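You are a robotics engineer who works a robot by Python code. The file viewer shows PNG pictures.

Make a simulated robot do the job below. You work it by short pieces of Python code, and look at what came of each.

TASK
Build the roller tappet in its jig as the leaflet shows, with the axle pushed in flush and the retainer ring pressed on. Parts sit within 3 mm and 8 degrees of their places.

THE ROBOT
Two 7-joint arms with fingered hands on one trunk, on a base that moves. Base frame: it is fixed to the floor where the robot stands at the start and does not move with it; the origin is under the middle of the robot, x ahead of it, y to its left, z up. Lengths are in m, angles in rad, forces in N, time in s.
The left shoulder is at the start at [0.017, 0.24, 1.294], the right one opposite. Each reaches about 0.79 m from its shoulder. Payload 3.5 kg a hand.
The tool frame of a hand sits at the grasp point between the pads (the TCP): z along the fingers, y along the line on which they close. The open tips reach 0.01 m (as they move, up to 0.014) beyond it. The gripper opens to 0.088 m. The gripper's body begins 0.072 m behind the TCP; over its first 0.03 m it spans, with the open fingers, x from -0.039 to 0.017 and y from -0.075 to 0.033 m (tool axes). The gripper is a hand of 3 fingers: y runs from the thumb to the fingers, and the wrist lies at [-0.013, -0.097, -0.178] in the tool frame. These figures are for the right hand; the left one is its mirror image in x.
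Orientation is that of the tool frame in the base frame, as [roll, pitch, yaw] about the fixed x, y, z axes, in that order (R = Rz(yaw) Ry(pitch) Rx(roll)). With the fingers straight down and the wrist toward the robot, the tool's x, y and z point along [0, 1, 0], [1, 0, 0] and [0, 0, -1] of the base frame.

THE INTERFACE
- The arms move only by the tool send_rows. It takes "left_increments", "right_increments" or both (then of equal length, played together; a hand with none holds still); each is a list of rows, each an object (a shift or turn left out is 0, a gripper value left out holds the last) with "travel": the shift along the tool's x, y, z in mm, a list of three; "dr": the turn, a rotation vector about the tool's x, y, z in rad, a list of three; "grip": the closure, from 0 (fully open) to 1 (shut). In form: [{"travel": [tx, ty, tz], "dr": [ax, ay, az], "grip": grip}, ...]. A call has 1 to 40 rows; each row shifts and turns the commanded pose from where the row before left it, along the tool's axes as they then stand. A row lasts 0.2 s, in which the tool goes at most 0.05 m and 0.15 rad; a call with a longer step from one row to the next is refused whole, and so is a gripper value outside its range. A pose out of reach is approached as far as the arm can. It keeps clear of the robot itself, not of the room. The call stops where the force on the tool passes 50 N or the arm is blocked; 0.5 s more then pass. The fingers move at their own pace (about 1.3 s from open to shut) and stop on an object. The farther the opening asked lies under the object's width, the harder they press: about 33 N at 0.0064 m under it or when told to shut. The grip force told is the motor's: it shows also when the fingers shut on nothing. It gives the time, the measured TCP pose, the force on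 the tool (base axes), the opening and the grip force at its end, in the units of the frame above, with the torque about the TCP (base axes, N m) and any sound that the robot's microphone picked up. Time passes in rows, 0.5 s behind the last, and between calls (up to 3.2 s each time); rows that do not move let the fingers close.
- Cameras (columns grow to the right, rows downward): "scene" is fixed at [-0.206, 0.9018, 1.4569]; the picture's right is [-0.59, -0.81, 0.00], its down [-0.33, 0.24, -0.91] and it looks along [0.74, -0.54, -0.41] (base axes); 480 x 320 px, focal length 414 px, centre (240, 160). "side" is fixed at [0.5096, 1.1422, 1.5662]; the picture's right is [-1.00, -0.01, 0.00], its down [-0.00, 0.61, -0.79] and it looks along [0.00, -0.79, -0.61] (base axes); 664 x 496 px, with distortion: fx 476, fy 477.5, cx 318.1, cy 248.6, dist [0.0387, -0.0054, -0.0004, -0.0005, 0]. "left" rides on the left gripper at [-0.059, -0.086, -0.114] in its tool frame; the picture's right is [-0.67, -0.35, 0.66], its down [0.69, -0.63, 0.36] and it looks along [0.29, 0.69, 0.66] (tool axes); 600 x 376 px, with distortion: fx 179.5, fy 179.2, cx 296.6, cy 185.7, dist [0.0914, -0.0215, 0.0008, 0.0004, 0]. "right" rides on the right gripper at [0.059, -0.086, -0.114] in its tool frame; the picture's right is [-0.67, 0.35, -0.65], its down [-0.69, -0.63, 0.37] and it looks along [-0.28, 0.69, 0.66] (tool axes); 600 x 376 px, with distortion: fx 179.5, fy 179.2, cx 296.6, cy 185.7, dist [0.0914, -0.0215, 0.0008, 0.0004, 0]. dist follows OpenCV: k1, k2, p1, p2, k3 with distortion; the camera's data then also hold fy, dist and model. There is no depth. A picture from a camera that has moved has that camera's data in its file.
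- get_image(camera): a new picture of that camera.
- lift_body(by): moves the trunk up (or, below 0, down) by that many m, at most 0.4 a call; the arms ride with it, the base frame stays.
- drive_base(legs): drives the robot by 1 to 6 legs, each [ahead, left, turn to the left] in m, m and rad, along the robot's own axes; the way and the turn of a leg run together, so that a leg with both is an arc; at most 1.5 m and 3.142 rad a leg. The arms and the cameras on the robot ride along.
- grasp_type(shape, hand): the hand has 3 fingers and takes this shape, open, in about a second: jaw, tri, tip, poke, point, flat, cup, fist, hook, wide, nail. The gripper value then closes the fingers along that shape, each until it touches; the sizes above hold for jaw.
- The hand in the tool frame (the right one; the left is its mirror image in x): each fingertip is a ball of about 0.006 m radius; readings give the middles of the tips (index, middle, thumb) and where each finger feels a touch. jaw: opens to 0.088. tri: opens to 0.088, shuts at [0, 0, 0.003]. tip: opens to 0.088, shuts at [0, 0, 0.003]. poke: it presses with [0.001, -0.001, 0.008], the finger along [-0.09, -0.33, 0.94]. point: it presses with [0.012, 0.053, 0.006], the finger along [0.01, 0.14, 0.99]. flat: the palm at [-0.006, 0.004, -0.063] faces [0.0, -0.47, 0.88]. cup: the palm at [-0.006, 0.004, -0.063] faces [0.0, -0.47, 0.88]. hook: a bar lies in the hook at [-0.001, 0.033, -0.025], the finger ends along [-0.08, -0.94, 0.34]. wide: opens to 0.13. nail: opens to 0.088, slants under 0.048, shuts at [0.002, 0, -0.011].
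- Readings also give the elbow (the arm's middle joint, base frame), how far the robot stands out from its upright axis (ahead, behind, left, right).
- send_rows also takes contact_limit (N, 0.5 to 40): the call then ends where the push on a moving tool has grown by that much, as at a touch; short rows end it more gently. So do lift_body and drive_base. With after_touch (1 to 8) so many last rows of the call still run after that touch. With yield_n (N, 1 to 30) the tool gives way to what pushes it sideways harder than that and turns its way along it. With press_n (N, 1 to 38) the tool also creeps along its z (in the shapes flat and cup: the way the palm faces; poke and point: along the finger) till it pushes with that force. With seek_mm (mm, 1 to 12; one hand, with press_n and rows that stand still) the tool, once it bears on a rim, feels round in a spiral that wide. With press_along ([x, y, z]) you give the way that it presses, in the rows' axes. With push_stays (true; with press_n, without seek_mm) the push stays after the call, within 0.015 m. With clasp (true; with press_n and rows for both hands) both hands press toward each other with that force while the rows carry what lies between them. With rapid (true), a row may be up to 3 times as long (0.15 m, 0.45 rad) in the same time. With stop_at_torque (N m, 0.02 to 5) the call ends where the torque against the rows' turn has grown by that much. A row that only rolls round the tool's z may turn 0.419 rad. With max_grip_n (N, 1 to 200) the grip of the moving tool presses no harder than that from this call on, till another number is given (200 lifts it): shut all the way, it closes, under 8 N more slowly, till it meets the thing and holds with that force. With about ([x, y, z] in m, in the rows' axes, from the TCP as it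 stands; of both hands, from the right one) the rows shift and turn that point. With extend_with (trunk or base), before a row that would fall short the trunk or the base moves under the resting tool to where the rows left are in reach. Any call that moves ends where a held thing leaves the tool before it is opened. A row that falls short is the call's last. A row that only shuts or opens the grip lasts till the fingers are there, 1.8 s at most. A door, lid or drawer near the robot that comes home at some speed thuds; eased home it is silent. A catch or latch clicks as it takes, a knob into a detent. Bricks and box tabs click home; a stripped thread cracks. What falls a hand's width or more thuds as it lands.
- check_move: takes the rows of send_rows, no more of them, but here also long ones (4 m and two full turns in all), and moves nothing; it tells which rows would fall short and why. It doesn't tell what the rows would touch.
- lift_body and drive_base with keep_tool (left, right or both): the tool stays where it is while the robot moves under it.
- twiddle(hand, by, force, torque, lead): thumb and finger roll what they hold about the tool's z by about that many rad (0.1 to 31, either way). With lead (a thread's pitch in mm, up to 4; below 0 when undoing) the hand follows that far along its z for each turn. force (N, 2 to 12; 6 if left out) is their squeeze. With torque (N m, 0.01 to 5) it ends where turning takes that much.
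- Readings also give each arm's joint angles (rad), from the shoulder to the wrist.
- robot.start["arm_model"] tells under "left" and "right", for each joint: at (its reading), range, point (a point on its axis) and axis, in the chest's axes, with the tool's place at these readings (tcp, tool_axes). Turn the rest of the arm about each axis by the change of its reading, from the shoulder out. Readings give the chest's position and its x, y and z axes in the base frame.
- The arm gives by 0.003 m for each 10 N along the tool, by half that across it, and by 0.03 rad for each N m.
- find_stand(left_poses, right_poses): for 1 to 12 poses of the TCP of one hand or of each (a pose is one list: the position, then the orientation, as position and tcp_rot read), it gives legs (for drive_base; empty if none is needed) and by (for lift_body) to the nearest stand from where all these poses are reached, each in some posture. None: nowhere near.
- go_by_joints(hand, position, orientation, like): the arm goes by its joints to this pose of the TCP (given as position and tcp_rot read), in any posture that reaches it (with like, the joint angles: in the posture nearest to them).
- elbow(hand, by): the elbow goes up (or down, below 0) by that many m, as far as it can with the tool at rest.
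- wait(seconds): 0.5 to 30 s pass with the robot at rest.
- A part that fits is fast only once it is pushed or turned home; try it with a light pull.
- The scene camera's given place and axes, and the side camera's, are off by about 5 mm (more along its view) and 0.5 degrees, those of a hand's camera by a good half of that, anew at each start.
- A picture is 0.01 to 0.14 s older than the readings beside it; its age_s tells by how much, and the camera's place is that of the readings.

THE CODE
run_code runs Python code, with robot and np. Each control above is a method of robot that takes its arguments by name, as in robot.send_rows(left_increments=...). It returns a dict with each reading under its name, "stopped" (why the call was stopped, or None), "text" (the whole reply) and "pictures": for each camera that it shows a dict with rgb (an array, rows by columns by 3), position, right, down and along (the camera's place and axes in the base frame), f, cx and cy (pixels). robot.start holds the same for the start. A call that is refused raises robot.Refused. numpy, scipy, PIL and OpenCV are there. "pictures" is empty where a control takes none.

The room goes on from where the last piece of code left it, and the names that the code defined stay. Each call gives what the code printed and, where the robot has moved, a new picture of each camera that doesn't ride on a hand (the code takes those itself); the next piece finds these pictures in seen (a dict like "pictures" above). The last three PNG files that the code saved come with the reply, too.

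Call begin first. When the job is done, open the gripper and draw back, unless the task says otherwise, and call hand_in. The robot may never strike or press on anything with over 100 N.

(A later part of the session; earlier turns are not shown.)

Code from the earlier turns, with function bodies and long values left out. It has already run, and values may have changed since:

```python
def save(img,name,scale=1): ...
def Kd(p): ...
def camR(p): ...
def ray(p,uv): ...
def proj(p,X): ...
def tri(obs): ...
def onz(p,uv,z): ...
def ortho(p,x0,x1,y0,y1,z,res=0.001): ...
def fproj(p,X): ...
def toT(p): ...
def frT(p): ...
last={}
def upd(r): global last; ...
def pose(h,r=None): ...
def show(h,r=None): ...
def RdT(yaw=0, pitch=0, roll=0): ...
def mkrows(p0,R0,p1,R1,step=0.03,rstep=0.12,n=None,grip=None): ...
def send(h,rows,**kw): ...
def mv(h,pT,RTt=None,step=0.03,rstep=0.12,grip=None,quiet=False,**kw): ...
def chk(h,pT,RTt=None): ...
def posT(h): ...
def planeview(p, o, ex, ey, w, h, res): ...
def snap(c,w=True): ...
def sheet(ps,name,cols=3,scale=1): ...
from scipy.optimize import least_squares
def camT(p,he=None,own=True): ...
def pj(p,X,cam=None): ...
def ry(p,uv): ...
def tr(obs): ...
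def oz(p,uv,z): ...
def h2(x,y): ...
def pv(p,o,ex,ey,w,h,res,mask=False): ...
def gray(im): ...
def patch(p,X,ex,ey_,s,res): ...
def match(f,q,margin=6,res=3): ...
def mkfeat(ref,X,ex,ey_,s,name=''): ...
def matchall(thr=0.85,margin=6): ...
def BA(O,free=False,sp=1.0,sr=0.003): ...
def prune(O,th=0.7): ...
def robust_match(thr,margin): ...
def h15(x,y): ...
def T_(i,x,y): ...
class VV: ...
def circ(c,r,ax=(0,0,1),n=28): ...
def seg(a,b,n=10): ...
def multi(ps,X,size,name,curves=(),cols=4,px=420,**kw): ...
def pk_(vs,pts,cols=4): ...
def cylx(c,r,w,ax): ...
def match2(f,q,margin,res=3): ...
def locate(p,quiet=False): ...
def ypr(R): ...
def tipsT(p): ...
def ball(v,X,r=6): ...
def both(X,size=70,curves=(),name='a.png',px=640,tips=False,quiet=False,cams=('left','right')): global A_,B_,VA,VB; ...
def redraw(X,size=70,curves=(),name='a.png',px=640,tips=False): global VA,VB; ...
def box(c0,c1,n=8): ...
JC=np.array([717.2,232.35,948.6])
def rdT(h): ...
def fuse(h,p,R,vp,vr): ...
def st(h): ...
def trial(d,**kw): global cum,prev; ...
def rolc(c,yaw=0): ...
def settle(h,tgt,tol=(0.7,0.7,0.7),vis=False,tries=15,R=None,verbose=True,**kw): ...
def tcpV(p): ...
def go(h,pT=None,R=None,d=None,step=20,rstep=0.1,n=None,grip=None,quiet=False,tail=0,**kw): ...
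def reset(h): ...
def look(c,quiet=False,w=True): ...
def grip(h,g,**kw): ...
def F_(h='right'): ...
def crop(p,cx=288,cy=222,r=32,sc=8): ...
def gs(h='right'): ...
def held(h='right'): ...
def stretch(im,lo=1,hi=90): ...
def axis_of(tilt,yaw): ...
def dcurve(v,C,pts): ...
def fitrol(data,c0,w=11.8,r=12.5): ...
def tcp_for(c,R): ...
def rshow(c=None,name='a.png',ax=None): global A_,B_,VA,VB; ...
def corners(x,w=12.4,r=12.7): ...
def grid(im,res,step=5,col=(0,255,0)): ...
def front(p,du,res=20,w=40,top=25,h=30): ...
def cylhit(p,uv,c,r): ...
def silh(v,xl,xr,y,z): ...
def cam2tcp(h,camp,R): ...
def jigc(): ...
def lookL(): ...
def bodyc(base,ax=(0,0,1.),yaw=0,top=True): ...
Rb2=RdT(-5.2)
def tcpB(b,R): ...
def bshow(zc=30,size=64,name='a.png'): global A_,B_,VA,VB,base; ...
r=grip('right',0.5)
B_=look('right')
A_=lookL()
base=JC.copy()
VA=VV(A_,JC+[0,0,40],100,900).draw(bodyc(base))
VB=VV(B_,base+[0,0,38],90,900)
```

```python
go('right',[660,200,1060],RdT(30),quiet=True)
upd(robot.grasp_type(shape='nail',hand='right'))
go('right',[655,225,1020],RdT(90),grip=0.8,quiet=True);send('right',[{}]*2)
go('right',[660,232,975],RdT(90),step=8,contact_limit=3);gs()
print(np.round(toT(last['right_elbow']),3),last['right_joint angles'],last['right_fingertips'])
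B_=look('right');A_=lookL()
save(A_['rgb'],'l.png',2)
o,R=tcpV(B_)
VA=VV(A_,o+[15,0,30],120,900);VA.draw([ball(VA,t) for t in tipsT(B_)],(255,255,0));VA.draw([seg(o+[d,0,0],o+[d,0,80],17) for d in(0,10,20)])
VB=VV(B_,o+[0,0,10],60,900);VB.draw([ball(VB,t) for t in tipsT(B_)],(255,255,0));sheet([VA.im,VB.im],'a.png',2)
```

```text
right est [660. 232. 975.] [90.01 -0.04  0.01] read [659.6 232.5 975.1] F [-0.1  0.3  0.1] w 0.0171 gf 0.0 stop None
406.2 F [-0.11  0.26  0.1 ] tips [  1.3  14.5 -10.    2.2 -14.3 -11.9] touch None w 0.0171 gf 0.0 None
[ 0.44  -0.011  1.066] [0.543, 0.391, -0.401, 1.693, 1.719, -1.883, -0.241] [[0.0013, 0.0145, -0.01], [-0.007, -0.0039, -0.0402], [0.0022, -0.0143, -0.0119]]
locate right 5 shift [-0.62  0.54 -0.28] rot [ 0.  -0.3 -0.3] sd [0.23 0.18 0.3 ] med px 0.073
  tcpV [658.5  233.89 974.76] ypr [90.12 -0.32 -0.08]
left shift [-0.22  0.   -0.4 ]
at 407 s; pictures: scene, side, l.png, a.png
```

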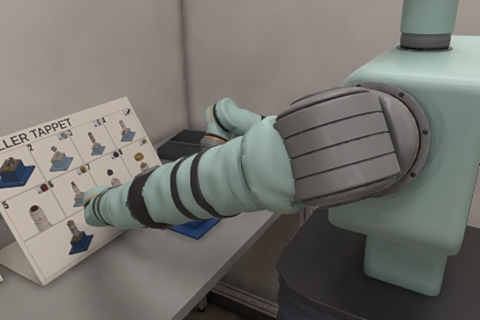

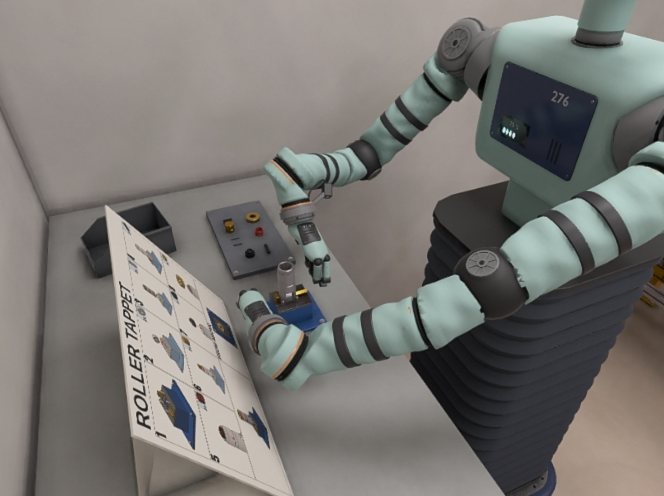

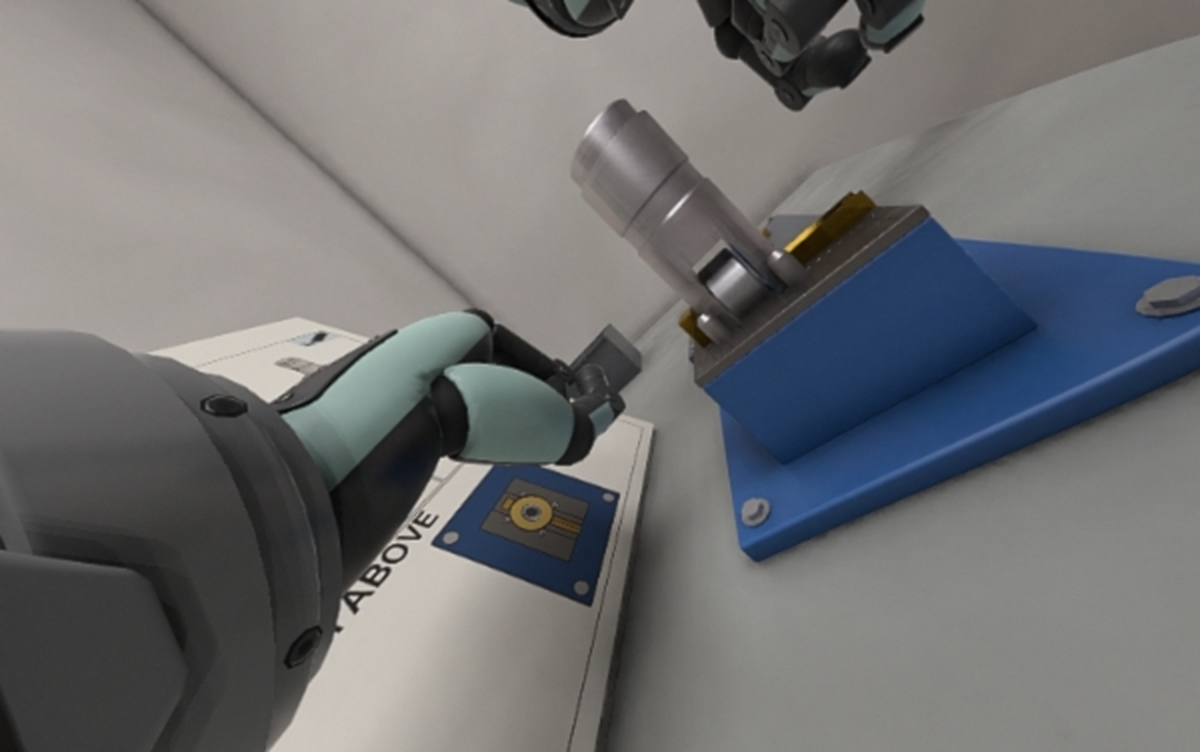

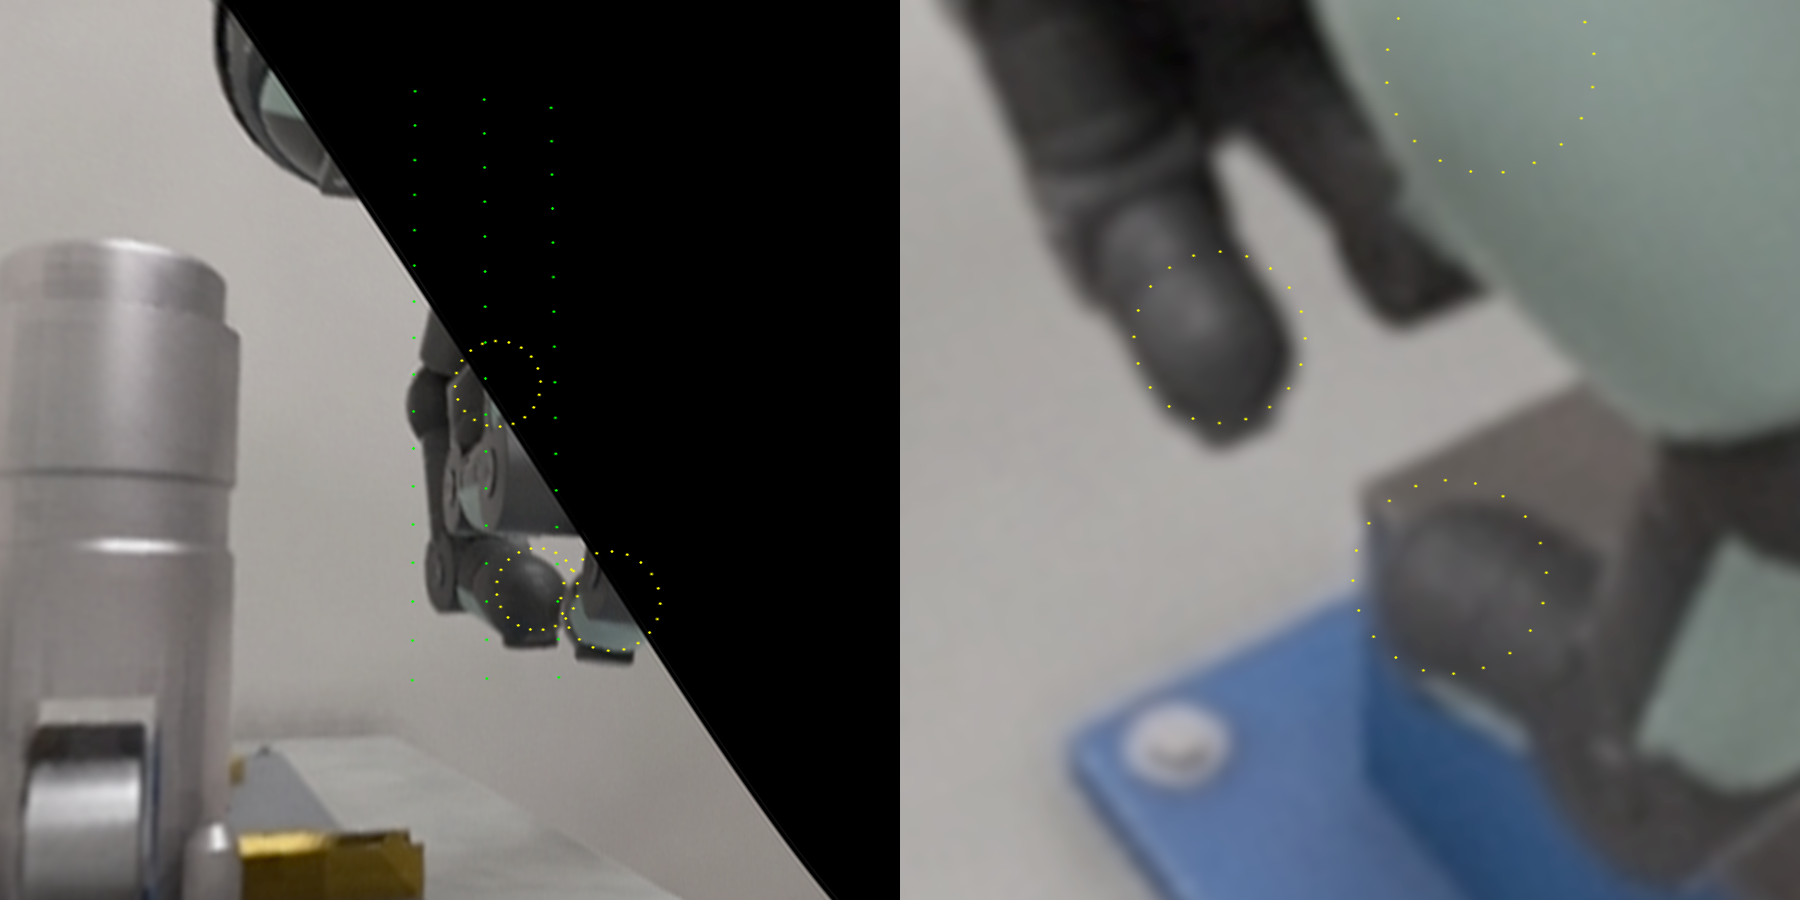

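```python
go('right',[670,231,964],RdT(90),step=3,contact_limit=2);gs()
B_=look('right');A_=lookL()
o,R=tcpV(B_)
VA=VV(A_,o+[25,0,45],110,900);VA.draw([ball(VA,t) for t in tipsT(B_)],(255,255,0));VA.draw([seg(o+[d,0,0],o+[d,0,80],17) for d in(0,10,20)])
s=snap('side');VS=VV(s,o+[20,0,45],200,900)
sheet([VA.im,VS.im],'a.png',2);save(B_['rgb'],'r.png',2)
```

```text
right est [670.  231.  963.9] [90.  0. -0.] read [670.5 230.5 962.9] F [ 0.2 -0.1  0. ] w 0.0171 gf 0.0 stop None
408.4 F [ 0.18 -0.08  0.  ] tips [  1.3  14.5 -10.    2.2 -14.3 -11.9] touch None w 0.0171 gf 0.0 None
locate right 6 shift [-0.36  0.72  0.6 ] rot [ 0.4 -0.3 -0.7] sd [0.24 0.15 0.28] med px 0.041
  tcpV [670.07 231.93 963.66] ypr [90.09  0.04 -0.26]
left shift [-0.24  0.   -0.44]
at 409 s; pictures: scene, side, a.png, r.png
```

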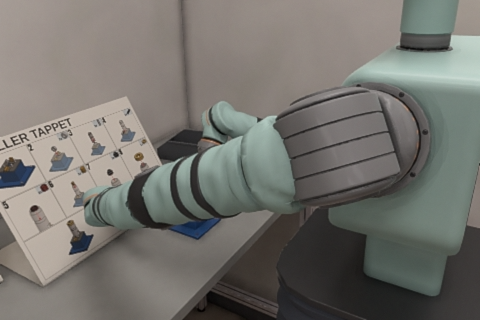

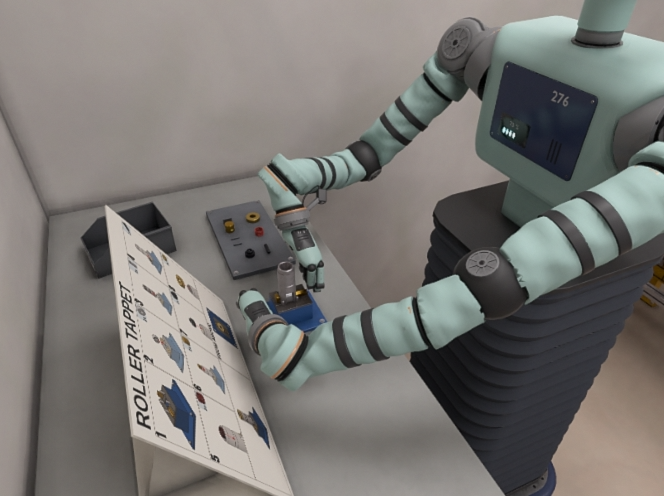

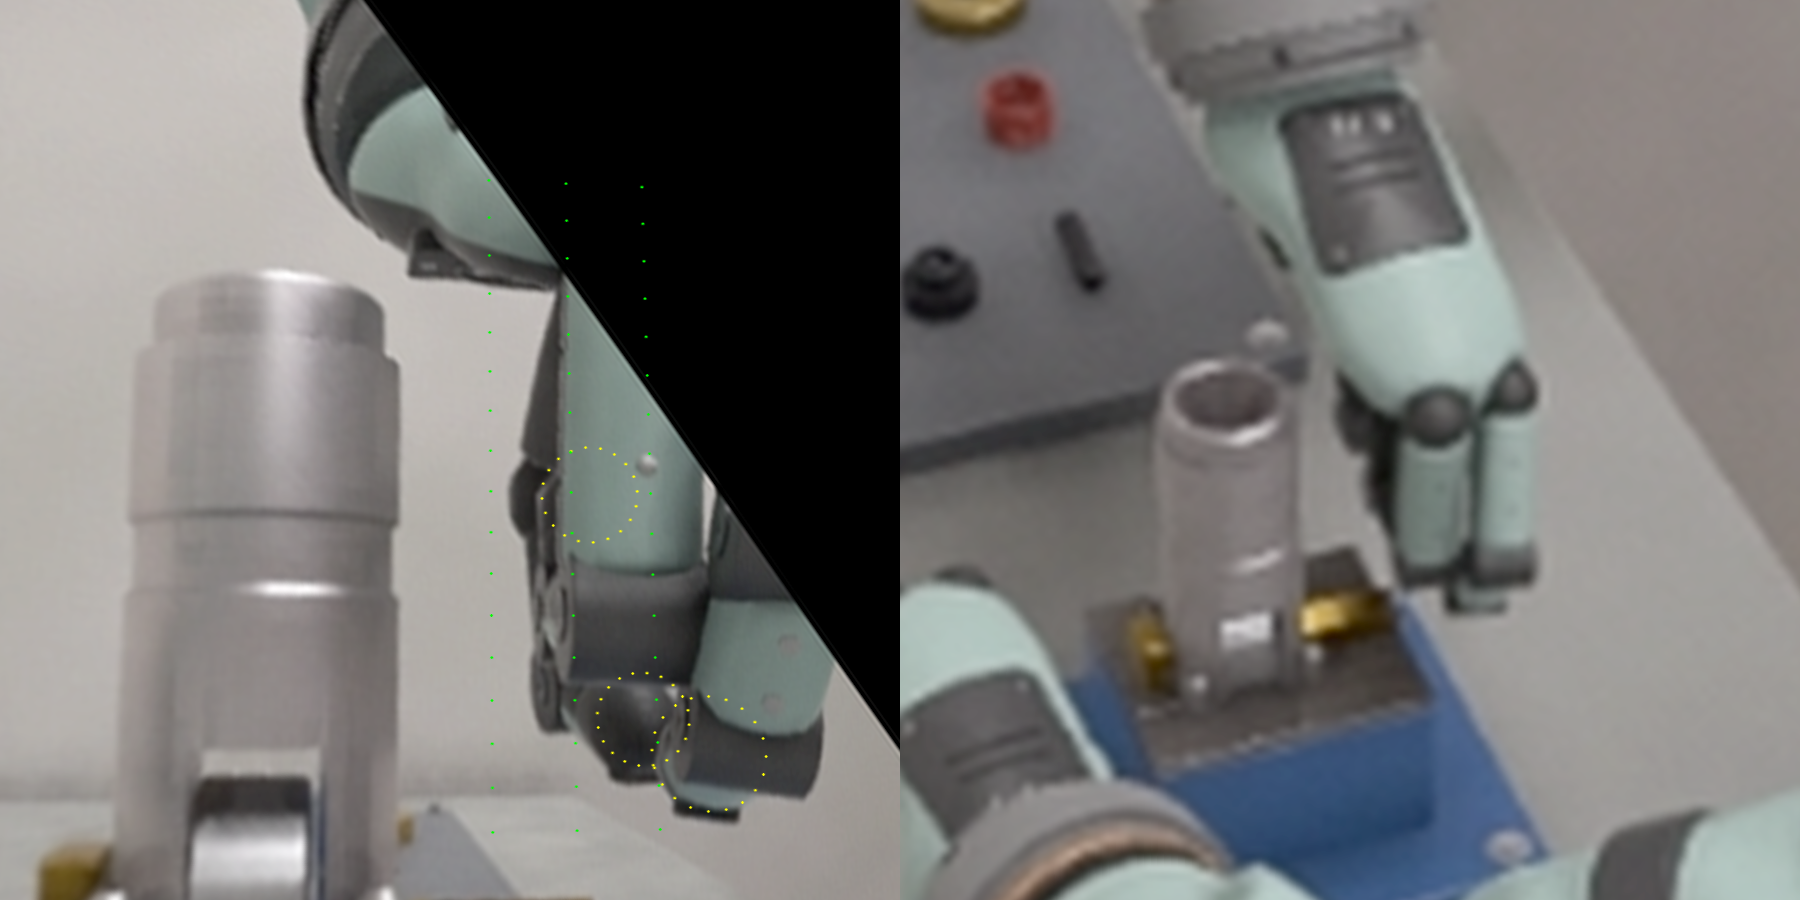

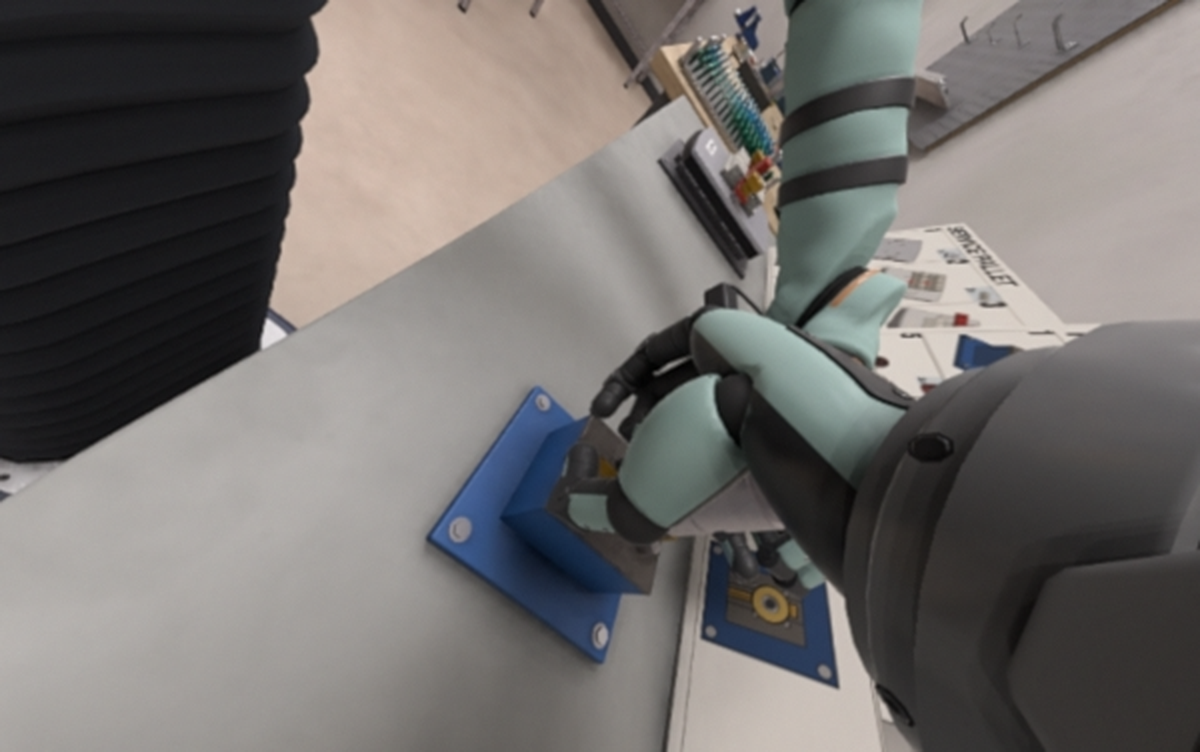

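```python
go('right',[655,228,1000],RdT(90),step=8,quiet=True)
go('right',[655,225,1060],RdT(80),step=15,quiet=True)
go('right',[720,232,1060],RdT(0),step=15,quiet=True)
go('right',[735,232,1036],RdT(0),step=6,contact_limit=2)
ims=[]
for g in(0.8,0.92):
    send('right',[{'grip':g}]);send('right',[{}]*2);gs()
    B_=look('right');A_=lookL();o,R=tcpV(B_)
    ims.append(grid(stretch(pv(A_,o+[50,0,45],(-1,0,0),(0,0,-1),90,60,10),1,98),10))
sheet(ims,'a.png',2)
go('right',[735,200,1070],RdT(0),grip=0.8,quiet=True)
TW=[]
for pT,o_ in [([770,-20,990],(0,0,0)),([720,-30,975],(0,-20,0)),([770,-100,990],(0,0,0)),([700,-140,975],(0,-20,0))]:
    go('right',np.array(pT)+[0,0,0],RdT(*o_),step=25,quiet=True) if TW else (go('right',[770,20,1050],RdT(0),step=25,quiet=True),go('right',pT,RdT(*o_),step=25,quiet=True))
    TW.append(snap('right'))
AX=np.array([693.7,30.6,915.2])
def axlec(c,yaw=90,L=31,r=4,tilt=0): return cylx(c,r,L,axis_of(tilt,yaw))
multi(TW,[712,30,917],80,'b.png',axlec(AX,88)+cylx([735.4,33.3,914.5],11,7,(0,0,1))+[circ([735.4,33.3,923.2],6.5)],cols=2,px=700)
```

```text
right est [ 735.   232.  1036.1] [ 0.02  0.03 -0.02] read [ 735.   231.6 1036.7] F [-0.3  0.   0.4] w 0.0171 gf 0.0 stop None
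418.0 F [0.04 0.05 0.03] tips [  1.3  14.5 -10.    2.2 -14.3 -11.9] touch None w 0.0171 gf 0.0 None
locate right 44 shift [1.22 0.89 0.06] rot [-0.3  0.3  0.8] sd [0.06 0.1  0.12] med px 0.039
  tcpV [ 735.6   231.96 1035.54] ypr [ 0.14  0.03 -0.21]
left shift [-0.32  0.   -0.27]
420.3 F [-0.18 -0.04 -0.19] tips [  3.4   9.9 -11.1   2.4 -10.2 -10.7] touch None w 0.0071 gf 0.0 None
locate right 44 shift [1.23 0.88 0.06] rot [-0.3  0.4  0.9] sd [0.06 0.1  0.12] med px 0.038
  tcpV [ 735.61  231.95 1035.54] ypr [ 0.14  0.03 -0.21]
left shift [-0.32  0.   -0.27]
at 431 s; pictures: scene, side, a.png, b.png
```

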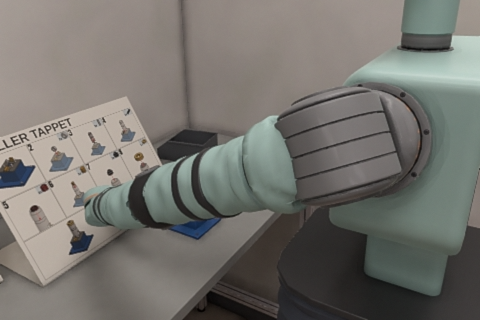

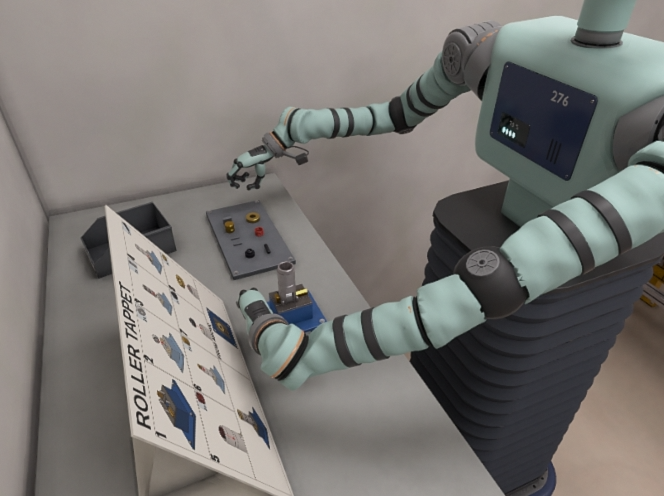

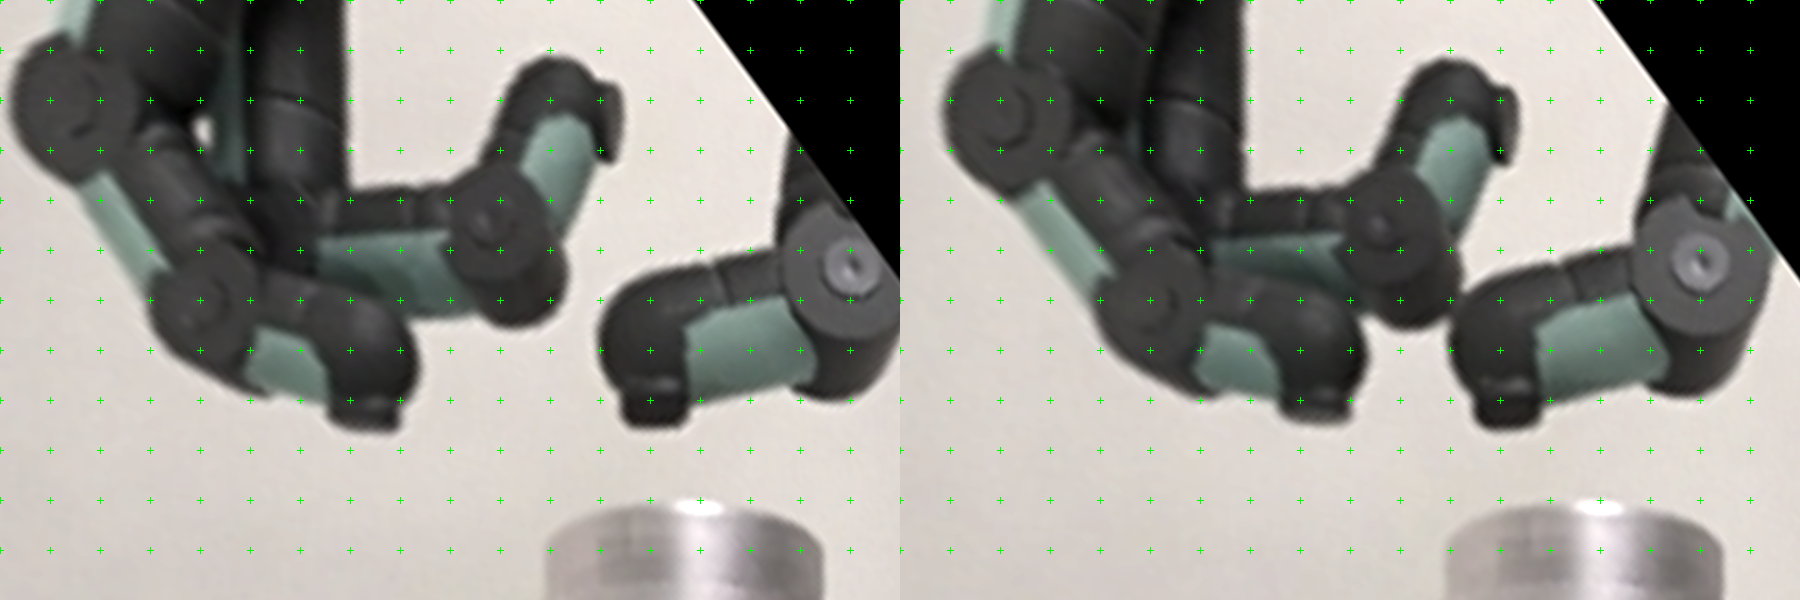

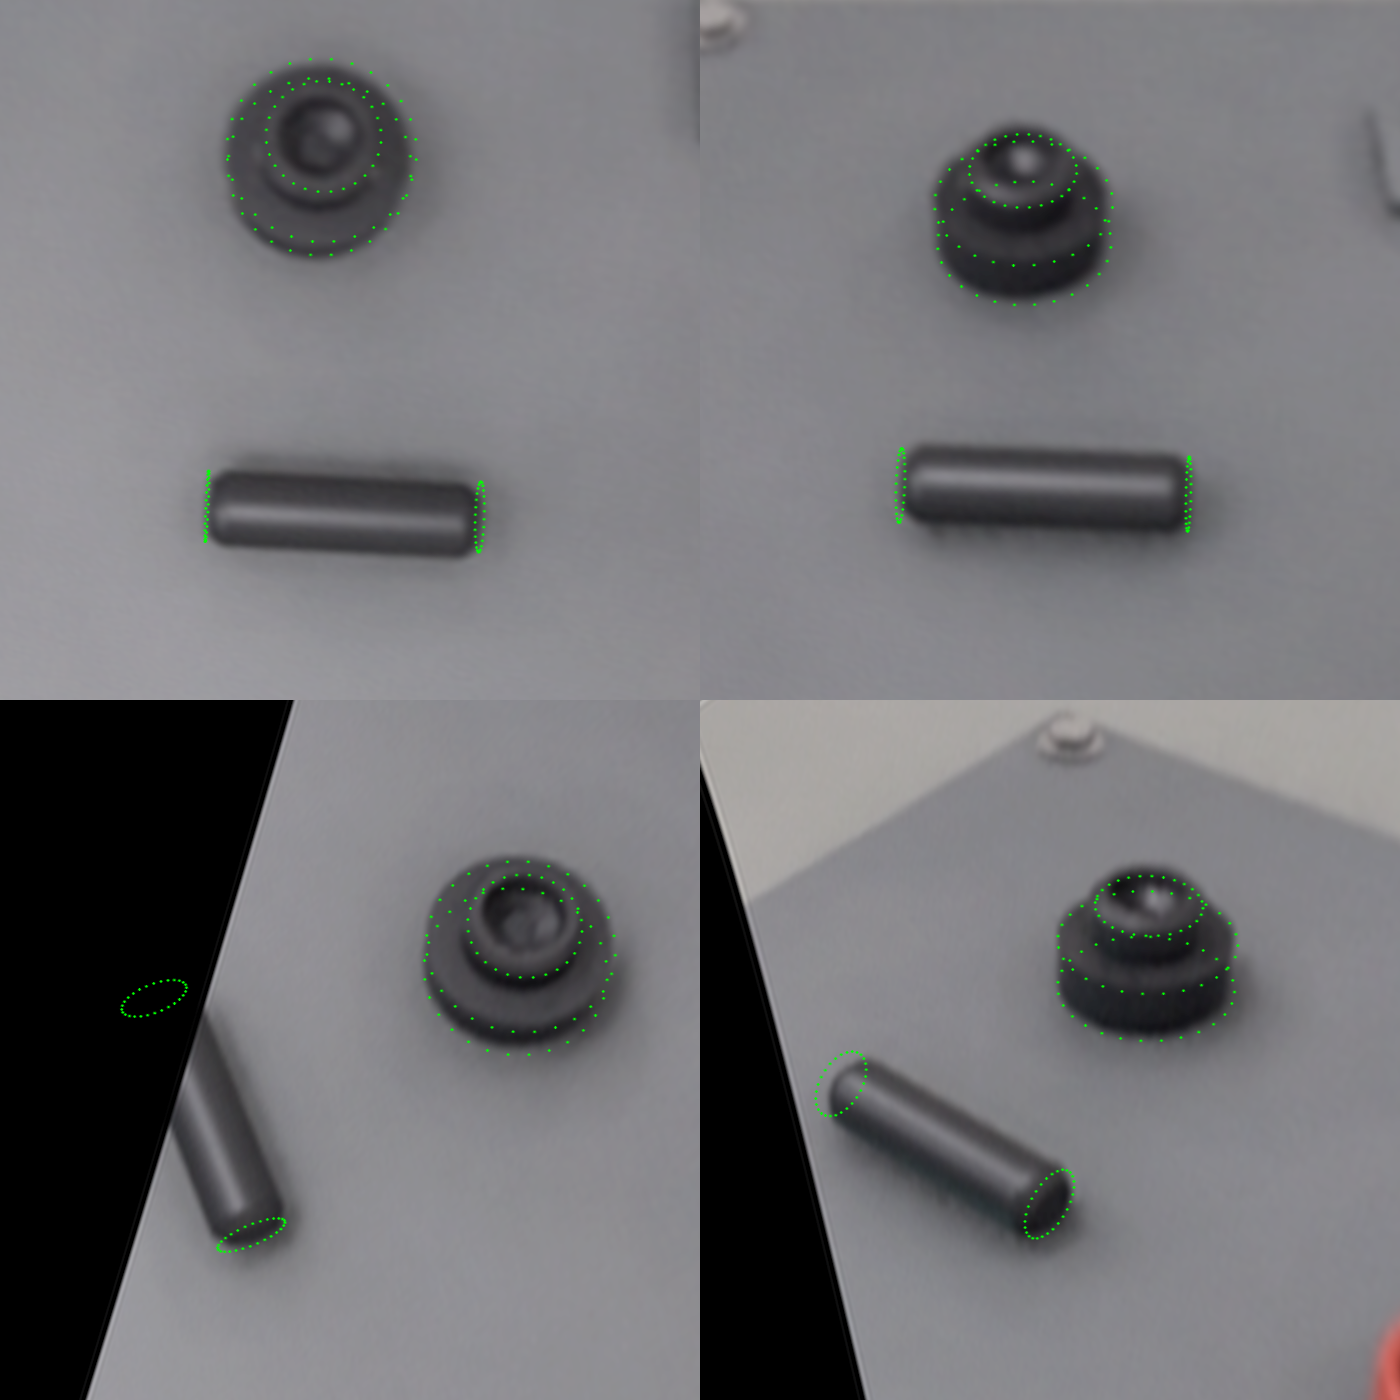

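```python
AX=np.array([693.6,30.4,915.8]);Ra=RdT(-2.3)
go('right',[693,29.4,965],Ra,step=25,grip=0.83,quiet=True)
go('right',[693,29.4,925],Ra,step=8,contact_limit=2);gs()
go('right',[693,29.4,912.6],Ra,step=2,contact_limit=2);gs()
b=look('right')
v=VV(b,AX+[6,0,5],64,900);v.im=stretch(v.im,1,99);v.draw(axlec(AX,87.7,30));v.draw([ball(v,t) for t in tipsT(b)],(255,255,0));save(v.im,'a.png');print(tipsT(b))
```

```text
right est [693.4  29.2 924.9] [-2.3  -0.01  0.02] read [694.8  28.6 924.5] F [ 0.3 -0.3  0.6] w 0.0147 gf 0.1 stop None
435.7 F [ 0.29 -0.34  0.6 ] tips [  2.3  13.2  -9.8   2.3 -14.6 -11.4] touch None w 0.0147 gf 0.1 None
right est [692.9  29.5 912.4] [-2.3  -0.01  0.02] read [692.3  29.9 911.6] F [-0.2  0.8  1.2] w 0.0147 gf 0.0 stop None
437.6 F [-0.19  0.84  1.2 ] tips [  2.3  13.2  -9.8   2.3 -14.6 -11.4] touch None w 0.0147 gf 0.0 None
locate: few 0
[[705.9492  31.3545 921.1638]
 [689.4445  21.6587 950.5904]
 [678.1682  32.5027 922.68  ]]
at 438 s; pictures: scene, side, a.png
```

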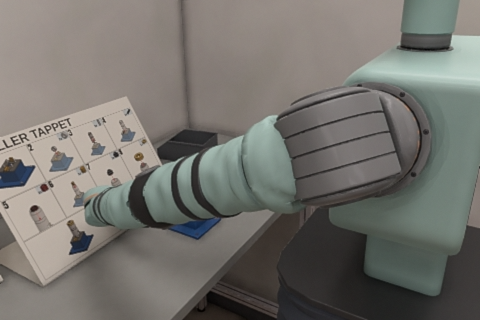

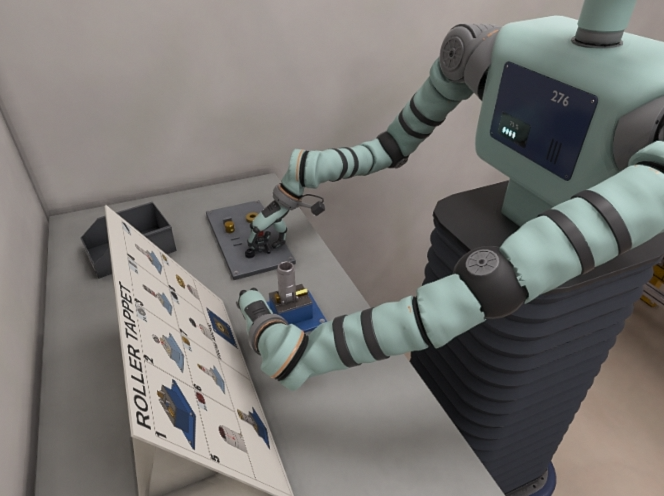

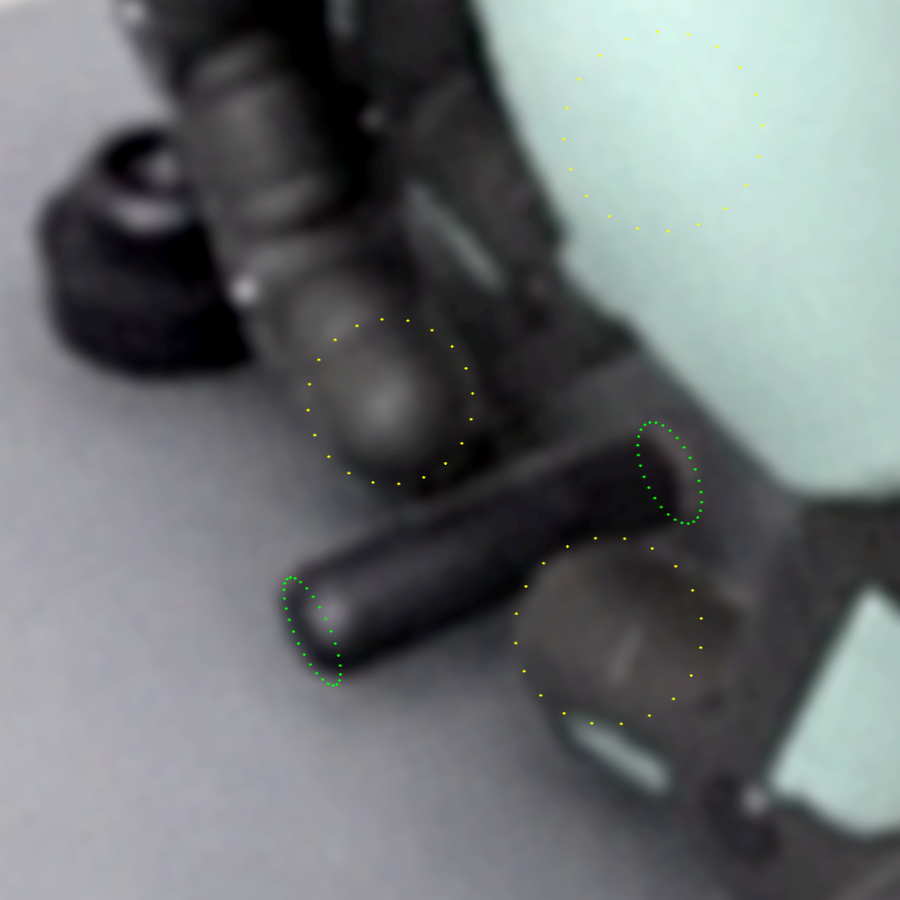

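```python
r=send('right',[{}]*5,press_n=3);gs();print(rdT('right')[0])
r=send('right',[{'grip':1.0},{},{},{}],press_n=3,max_grip_n=5);gs();print(rdT('right')[0]);reset('right')
SS=[snap('right',False)]
go('right',d=(0,0,8),step=8,tail=3);gs();SS.append(snap('right',False))
for i in range(2):
    upd(robot.wait(seconds=3));gs();SS.append(snap('right',False))
sheet([stretch(crop(p,300,218,32,8),1,99) for p in SS],'a.png',2)
```

```text
439.4 F [ 0.11 -0.03  0.59] tips [  1.8  13.6 -11.    2.3 -14.6 -11.4] touch [[0.0052, 0.0093, -0.0049], None, None] w 0.0152 gf 0.0 None
[691.4296  28.8287 907.1   ]
440.7 F [0.75 0.24 2.5 ] tips [  2.6   6.7  -9.6   1.8  -9.8 -12.2] touch [[0.0037, 0.0049, -0.0081], None, [0.0013, -0.0055, -0.0108]] w 0.0057 gf 5.0 None
[691.3514  28.6446 906.8   ]
right est [692.3  29.4 914.7] [-2.3  -0.09  0.17] read [693.3  30.1 914.6] F [ 0.4 -0.6  0.1] w 0.0052 gf 5.0 stop None
441.8 F [ 0.1   0.18 -0.1 ] tips [  2.8   6.4  -9.3   1.8  -9.8 -12.2] touch [[0.003, 0.0031, -0.0101], None, [0.0018, -0.0053, -0.0113]] w 0.0052 gf 5.0 None
444.8 F [ 0.05  0.22 -0.14] tips [  2.8   6.4  -9.3   1.8  -9.8 -12.2] touch [[0.0029, 0.0031, -0.0104], None, [0.0016, -0.0047, -0.0115]] w 0.0052 gf 5.1 None
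447.8 F [-0.06  0.02 -0.07] tips [  2.8   6.4  -9.3   1.8  -9.8 -12.2] touch [[0.0026, 0.0034, -0.0099], None, [0.0018, -0.0055, -0.0107]] w 0.0052 gf 5.1 None
at 448 s; pictures: scene, side, a.png
```

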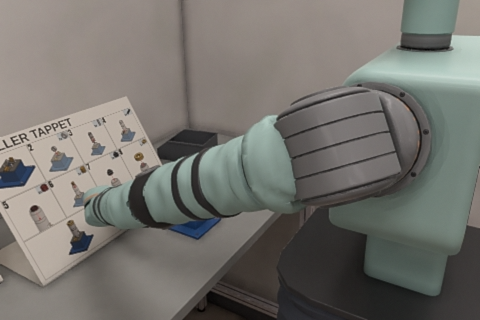

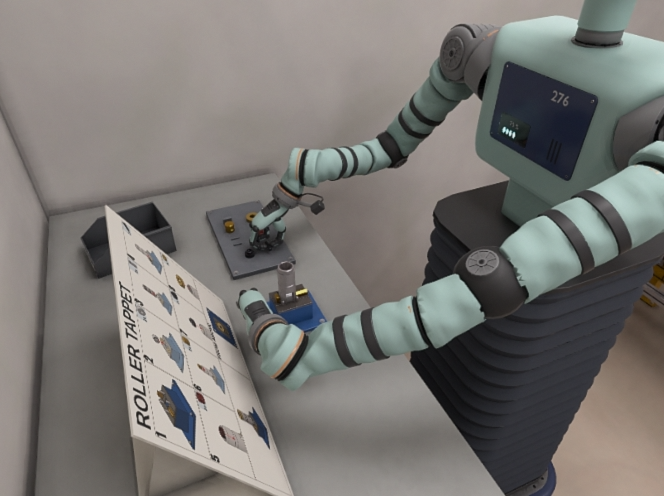

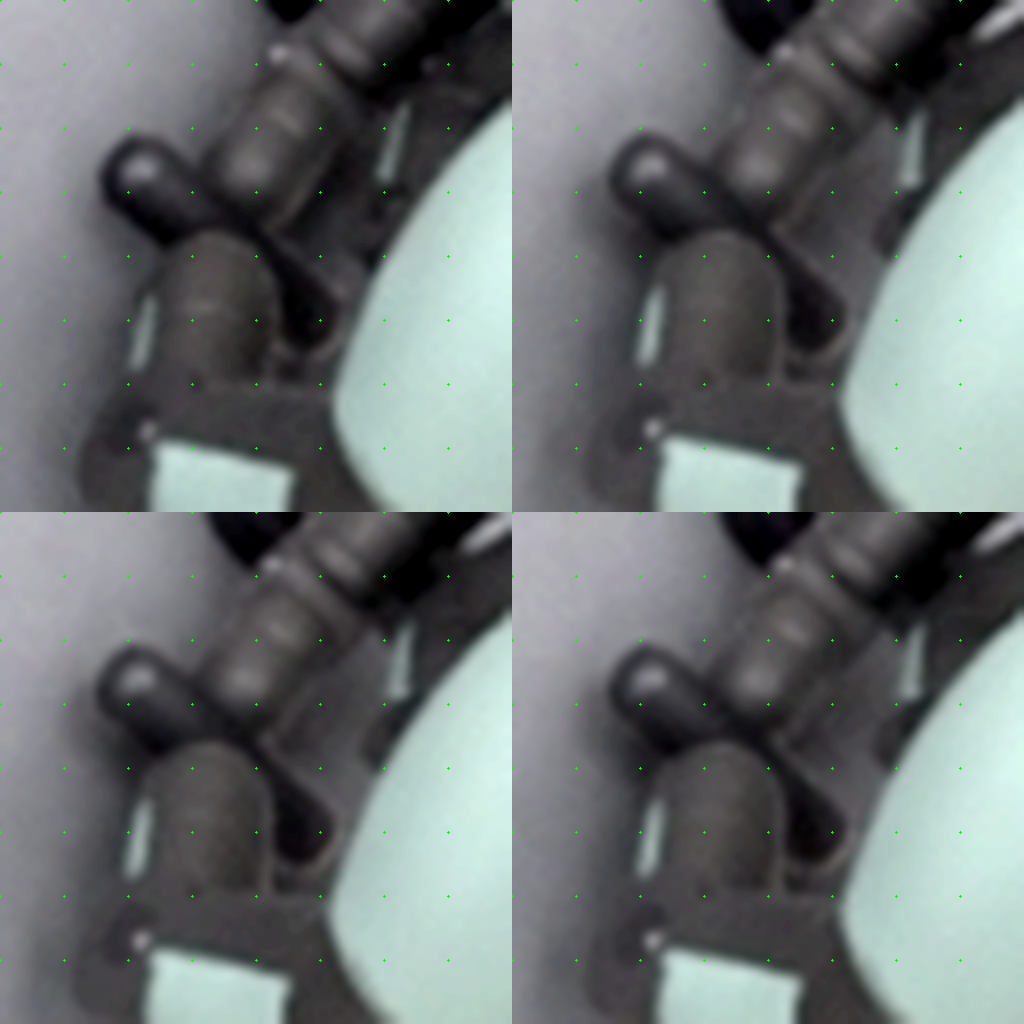

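```python
Rx=RdT(90,0,-6)
go('right',[690,32,940],Ra,step=6,quiet=True);gs()
if held(): go('right',[675,125,945],RdT(45),step=8,rstep=0.06,quiet=True);gs()
if held(): go('right',[672,150,972],Rx,step=6,rstep=0.06,quiet=True);gs()
if held(): go('right',[676,233,968],Rx,step=8,quiet=True,contact_limit=3);gs()
B_=look('right');A_=lookL()
o,R=tcpV(B_);ca_t=np.array([0.8,-1.0,-10.5]);aa_t=np.array([1.,0,0])
def axh(c,a): return cylx(c,4.1,29,a)
def ashow(size=60,zc=14,name='a.png'):
    global VA,VB
    o,R=tcpV(B_);c=o+R@ca_t;a=R@aa_t;print('axle',(c-JC).round(2),a.round(3),F_())
    VA=VV(A_,JC+[-32,0,zc],size,900);VB=VV(B_,c,50,900)
    for v in(VA,VB): v.im=stretch(v.im,1,95);v.draw(axh(c,a));v.draw([seg(JC+[-40,s*4.5,6.6],JC+[-17.3,s*4.5,6.6]) for s in(-1,1)],(255,255,0))
    sheet([VA.im,VB.im],name,2)
ashow(64,24)
```

```text
449.1 F [-0.35 -0.07  0.3 ] tips [  2.8   6.4  -9.3   1.8  -9.8 -12.2] touch [[0.0031, 0.0028, -0.0104], None, [0.0017, -0.0046, -0.012]] w 0.0052 gf 4.9 None
452.3 F [-1.26  0.1   0.4 ] tips [  2.8   6.4  -9.3   1.8  -9.8 -12.2] touch [[0.0031, 0.0019, -0.0104], None, [0.0024, -0.0047, -0.0107]] w 0.0052 gf 5.0 None
455.7 F [ 0.22  0.01 -0.3 ] tips [  2.8   6.4  -9.3   1.8  -9.8 -12.2] touch [[0.0032, 0.0027, -0.0097], None, [0.0025, -0.0056, -0.0112]] w 0.0052 gf 4.7 None
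459.4 F [-0.86  0.8   0.5 ] tips [  2.8   6.4  -9.3   1.8  -9.8 -12.2] touch [[0.0023, 0.0032, -0.0097], None, [0.0028, -0.0053, -0.0104]] w 0.0052 gf 5.2 None
locate right 7 shift [ 1.06  0.47 -0.07] rot [ 0.4 -0.2 -0.1] sd [0.28 0.25 0.27] med px 0.04
  tcpV [676.04 234.96 966.95] ypr [89.93 -0.07 -6.08]
left shift [-0.25  0.   -0.47]
axle [-43.07   1.6   28.7 ] [-0.994  0.001 -0.106] [-0.06 -0.26 -0.15]
at 460 s; pictures: scene, side, a.png
```

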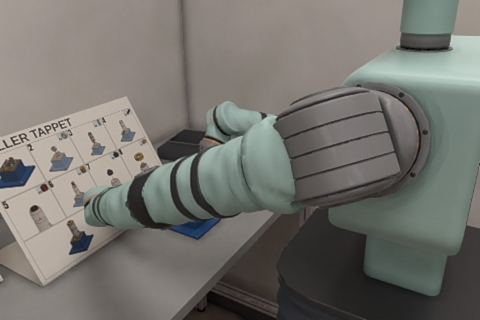

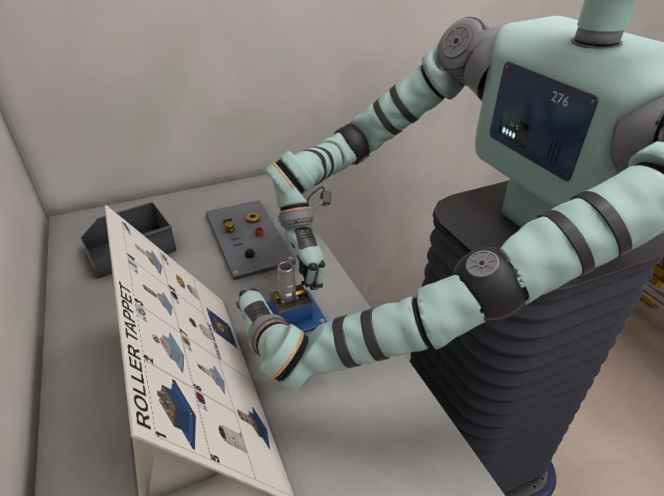

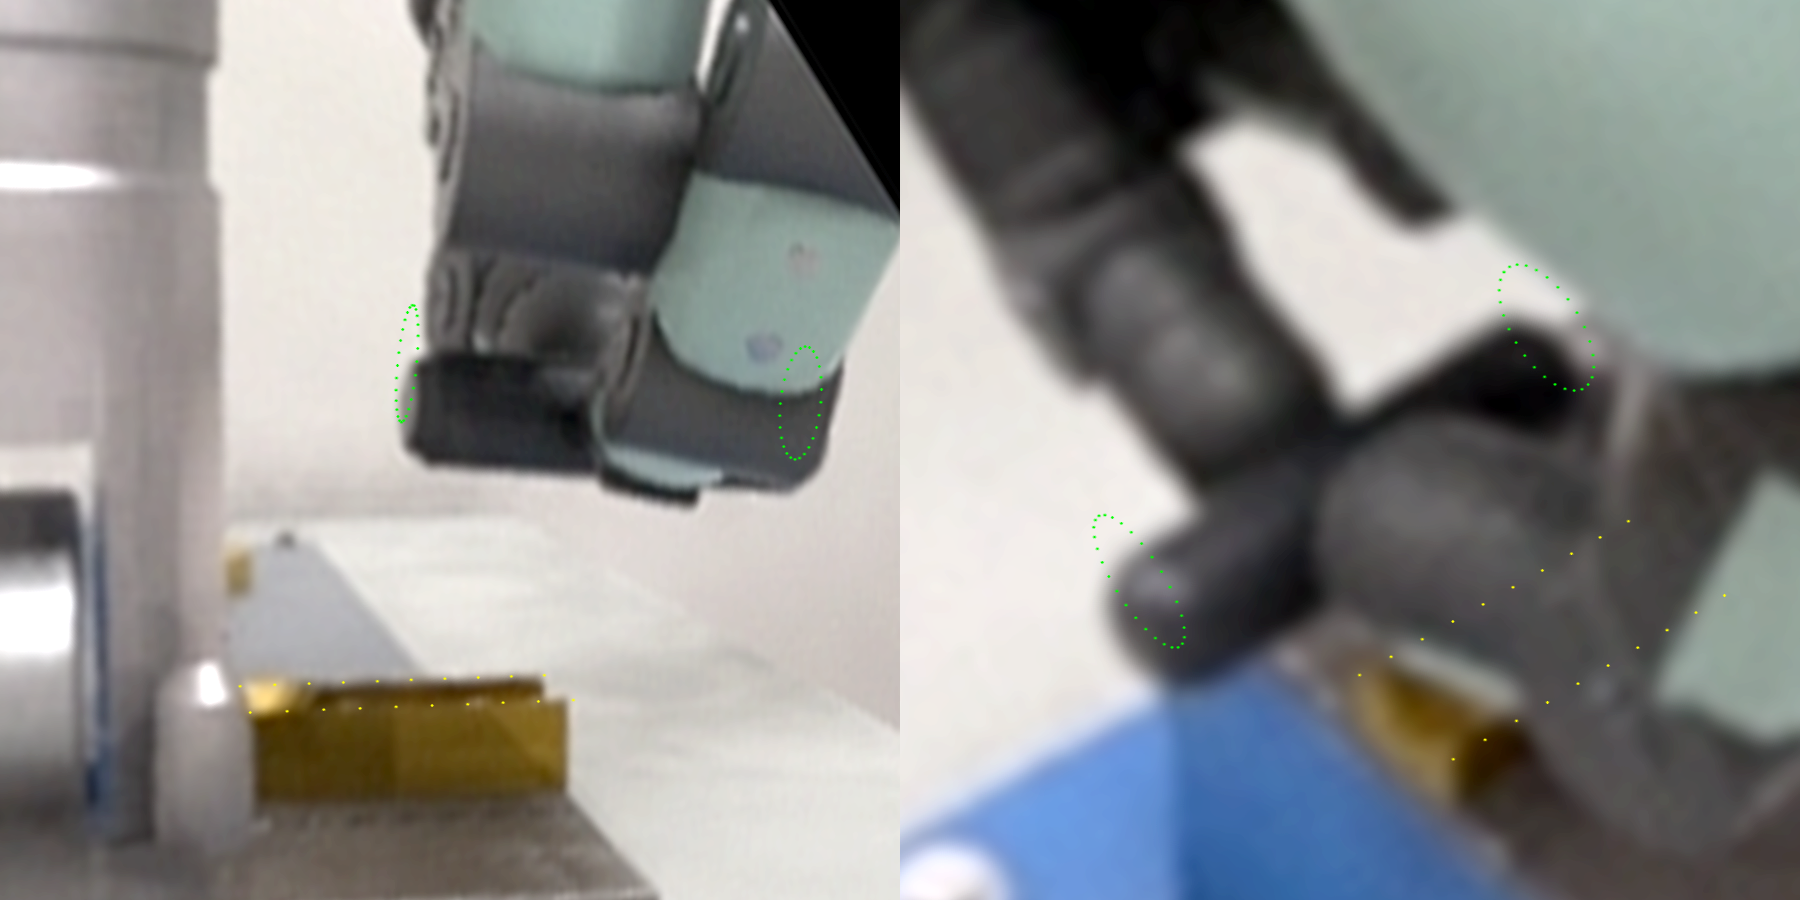

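```python
def fitcyl(sil,ends,c0,a0,r,L):
    rays=[ry(*v.uv(*p)) for v,p in sil]
    def rs(x):
        a=axis_of(x[3],x[4]);out=[]
        for o,d in rays:
            n=np.cross(a,d);n/=np.linalg.norm(n);out.append(abs((o-x[:3])@n)-r)
        for v,p,s in ends:
            out+=list((v.pj(x[:3]+s*a*L/2)[0]-p)*np.linalg.norm(x[:3]-v.o)/v.f*0.5)
        return np.array(out)
    s=least_squares(rs,np.r_[c0,a0]);print('fit',(s.x[:3]-JC).round(2),s.x[3:].round(1),s.fun.round(2));return s.x
o,R=tcpV(B_)
sil=[(VA,p) for p in[(440,353),(480,355),(440,464),(590,472)]]+[(VB,(x-900,y)) for x,y in[(1370,405),(1490,327),(1150,530),(1200,500),(1220,673),(1290,628)]]
x=fitcyl(sil,[(VA,(410,408),1),(VB,(1147-900,618),-1)],o+R@ca_t+[0,0,-3],[-4,0],4.1,30)
ca_t=R.T@(x[:3]-o);aa_t=R.T@axis_of(*x[3:]);print(ca_t,aa_t)
ashow(64,24)
```

```text
fit [-43.58   0.36  26.45] [-2.1  2.6] [-0.1  -0.16 -0.29  0.12 -0.18  0.11  0.15  0.15  0.14  0.13 -0.19  0.04 -0.08  0.24]
[ 1.5476 -2.2472 -8.3133] [-0.9964  0.0472  0.0702]
axle [-43.58   0.36  26.45] [0.998 0.046 0.036] [-0.06 -0.26 -0.15]
at 460 s; pictures: a.png
```

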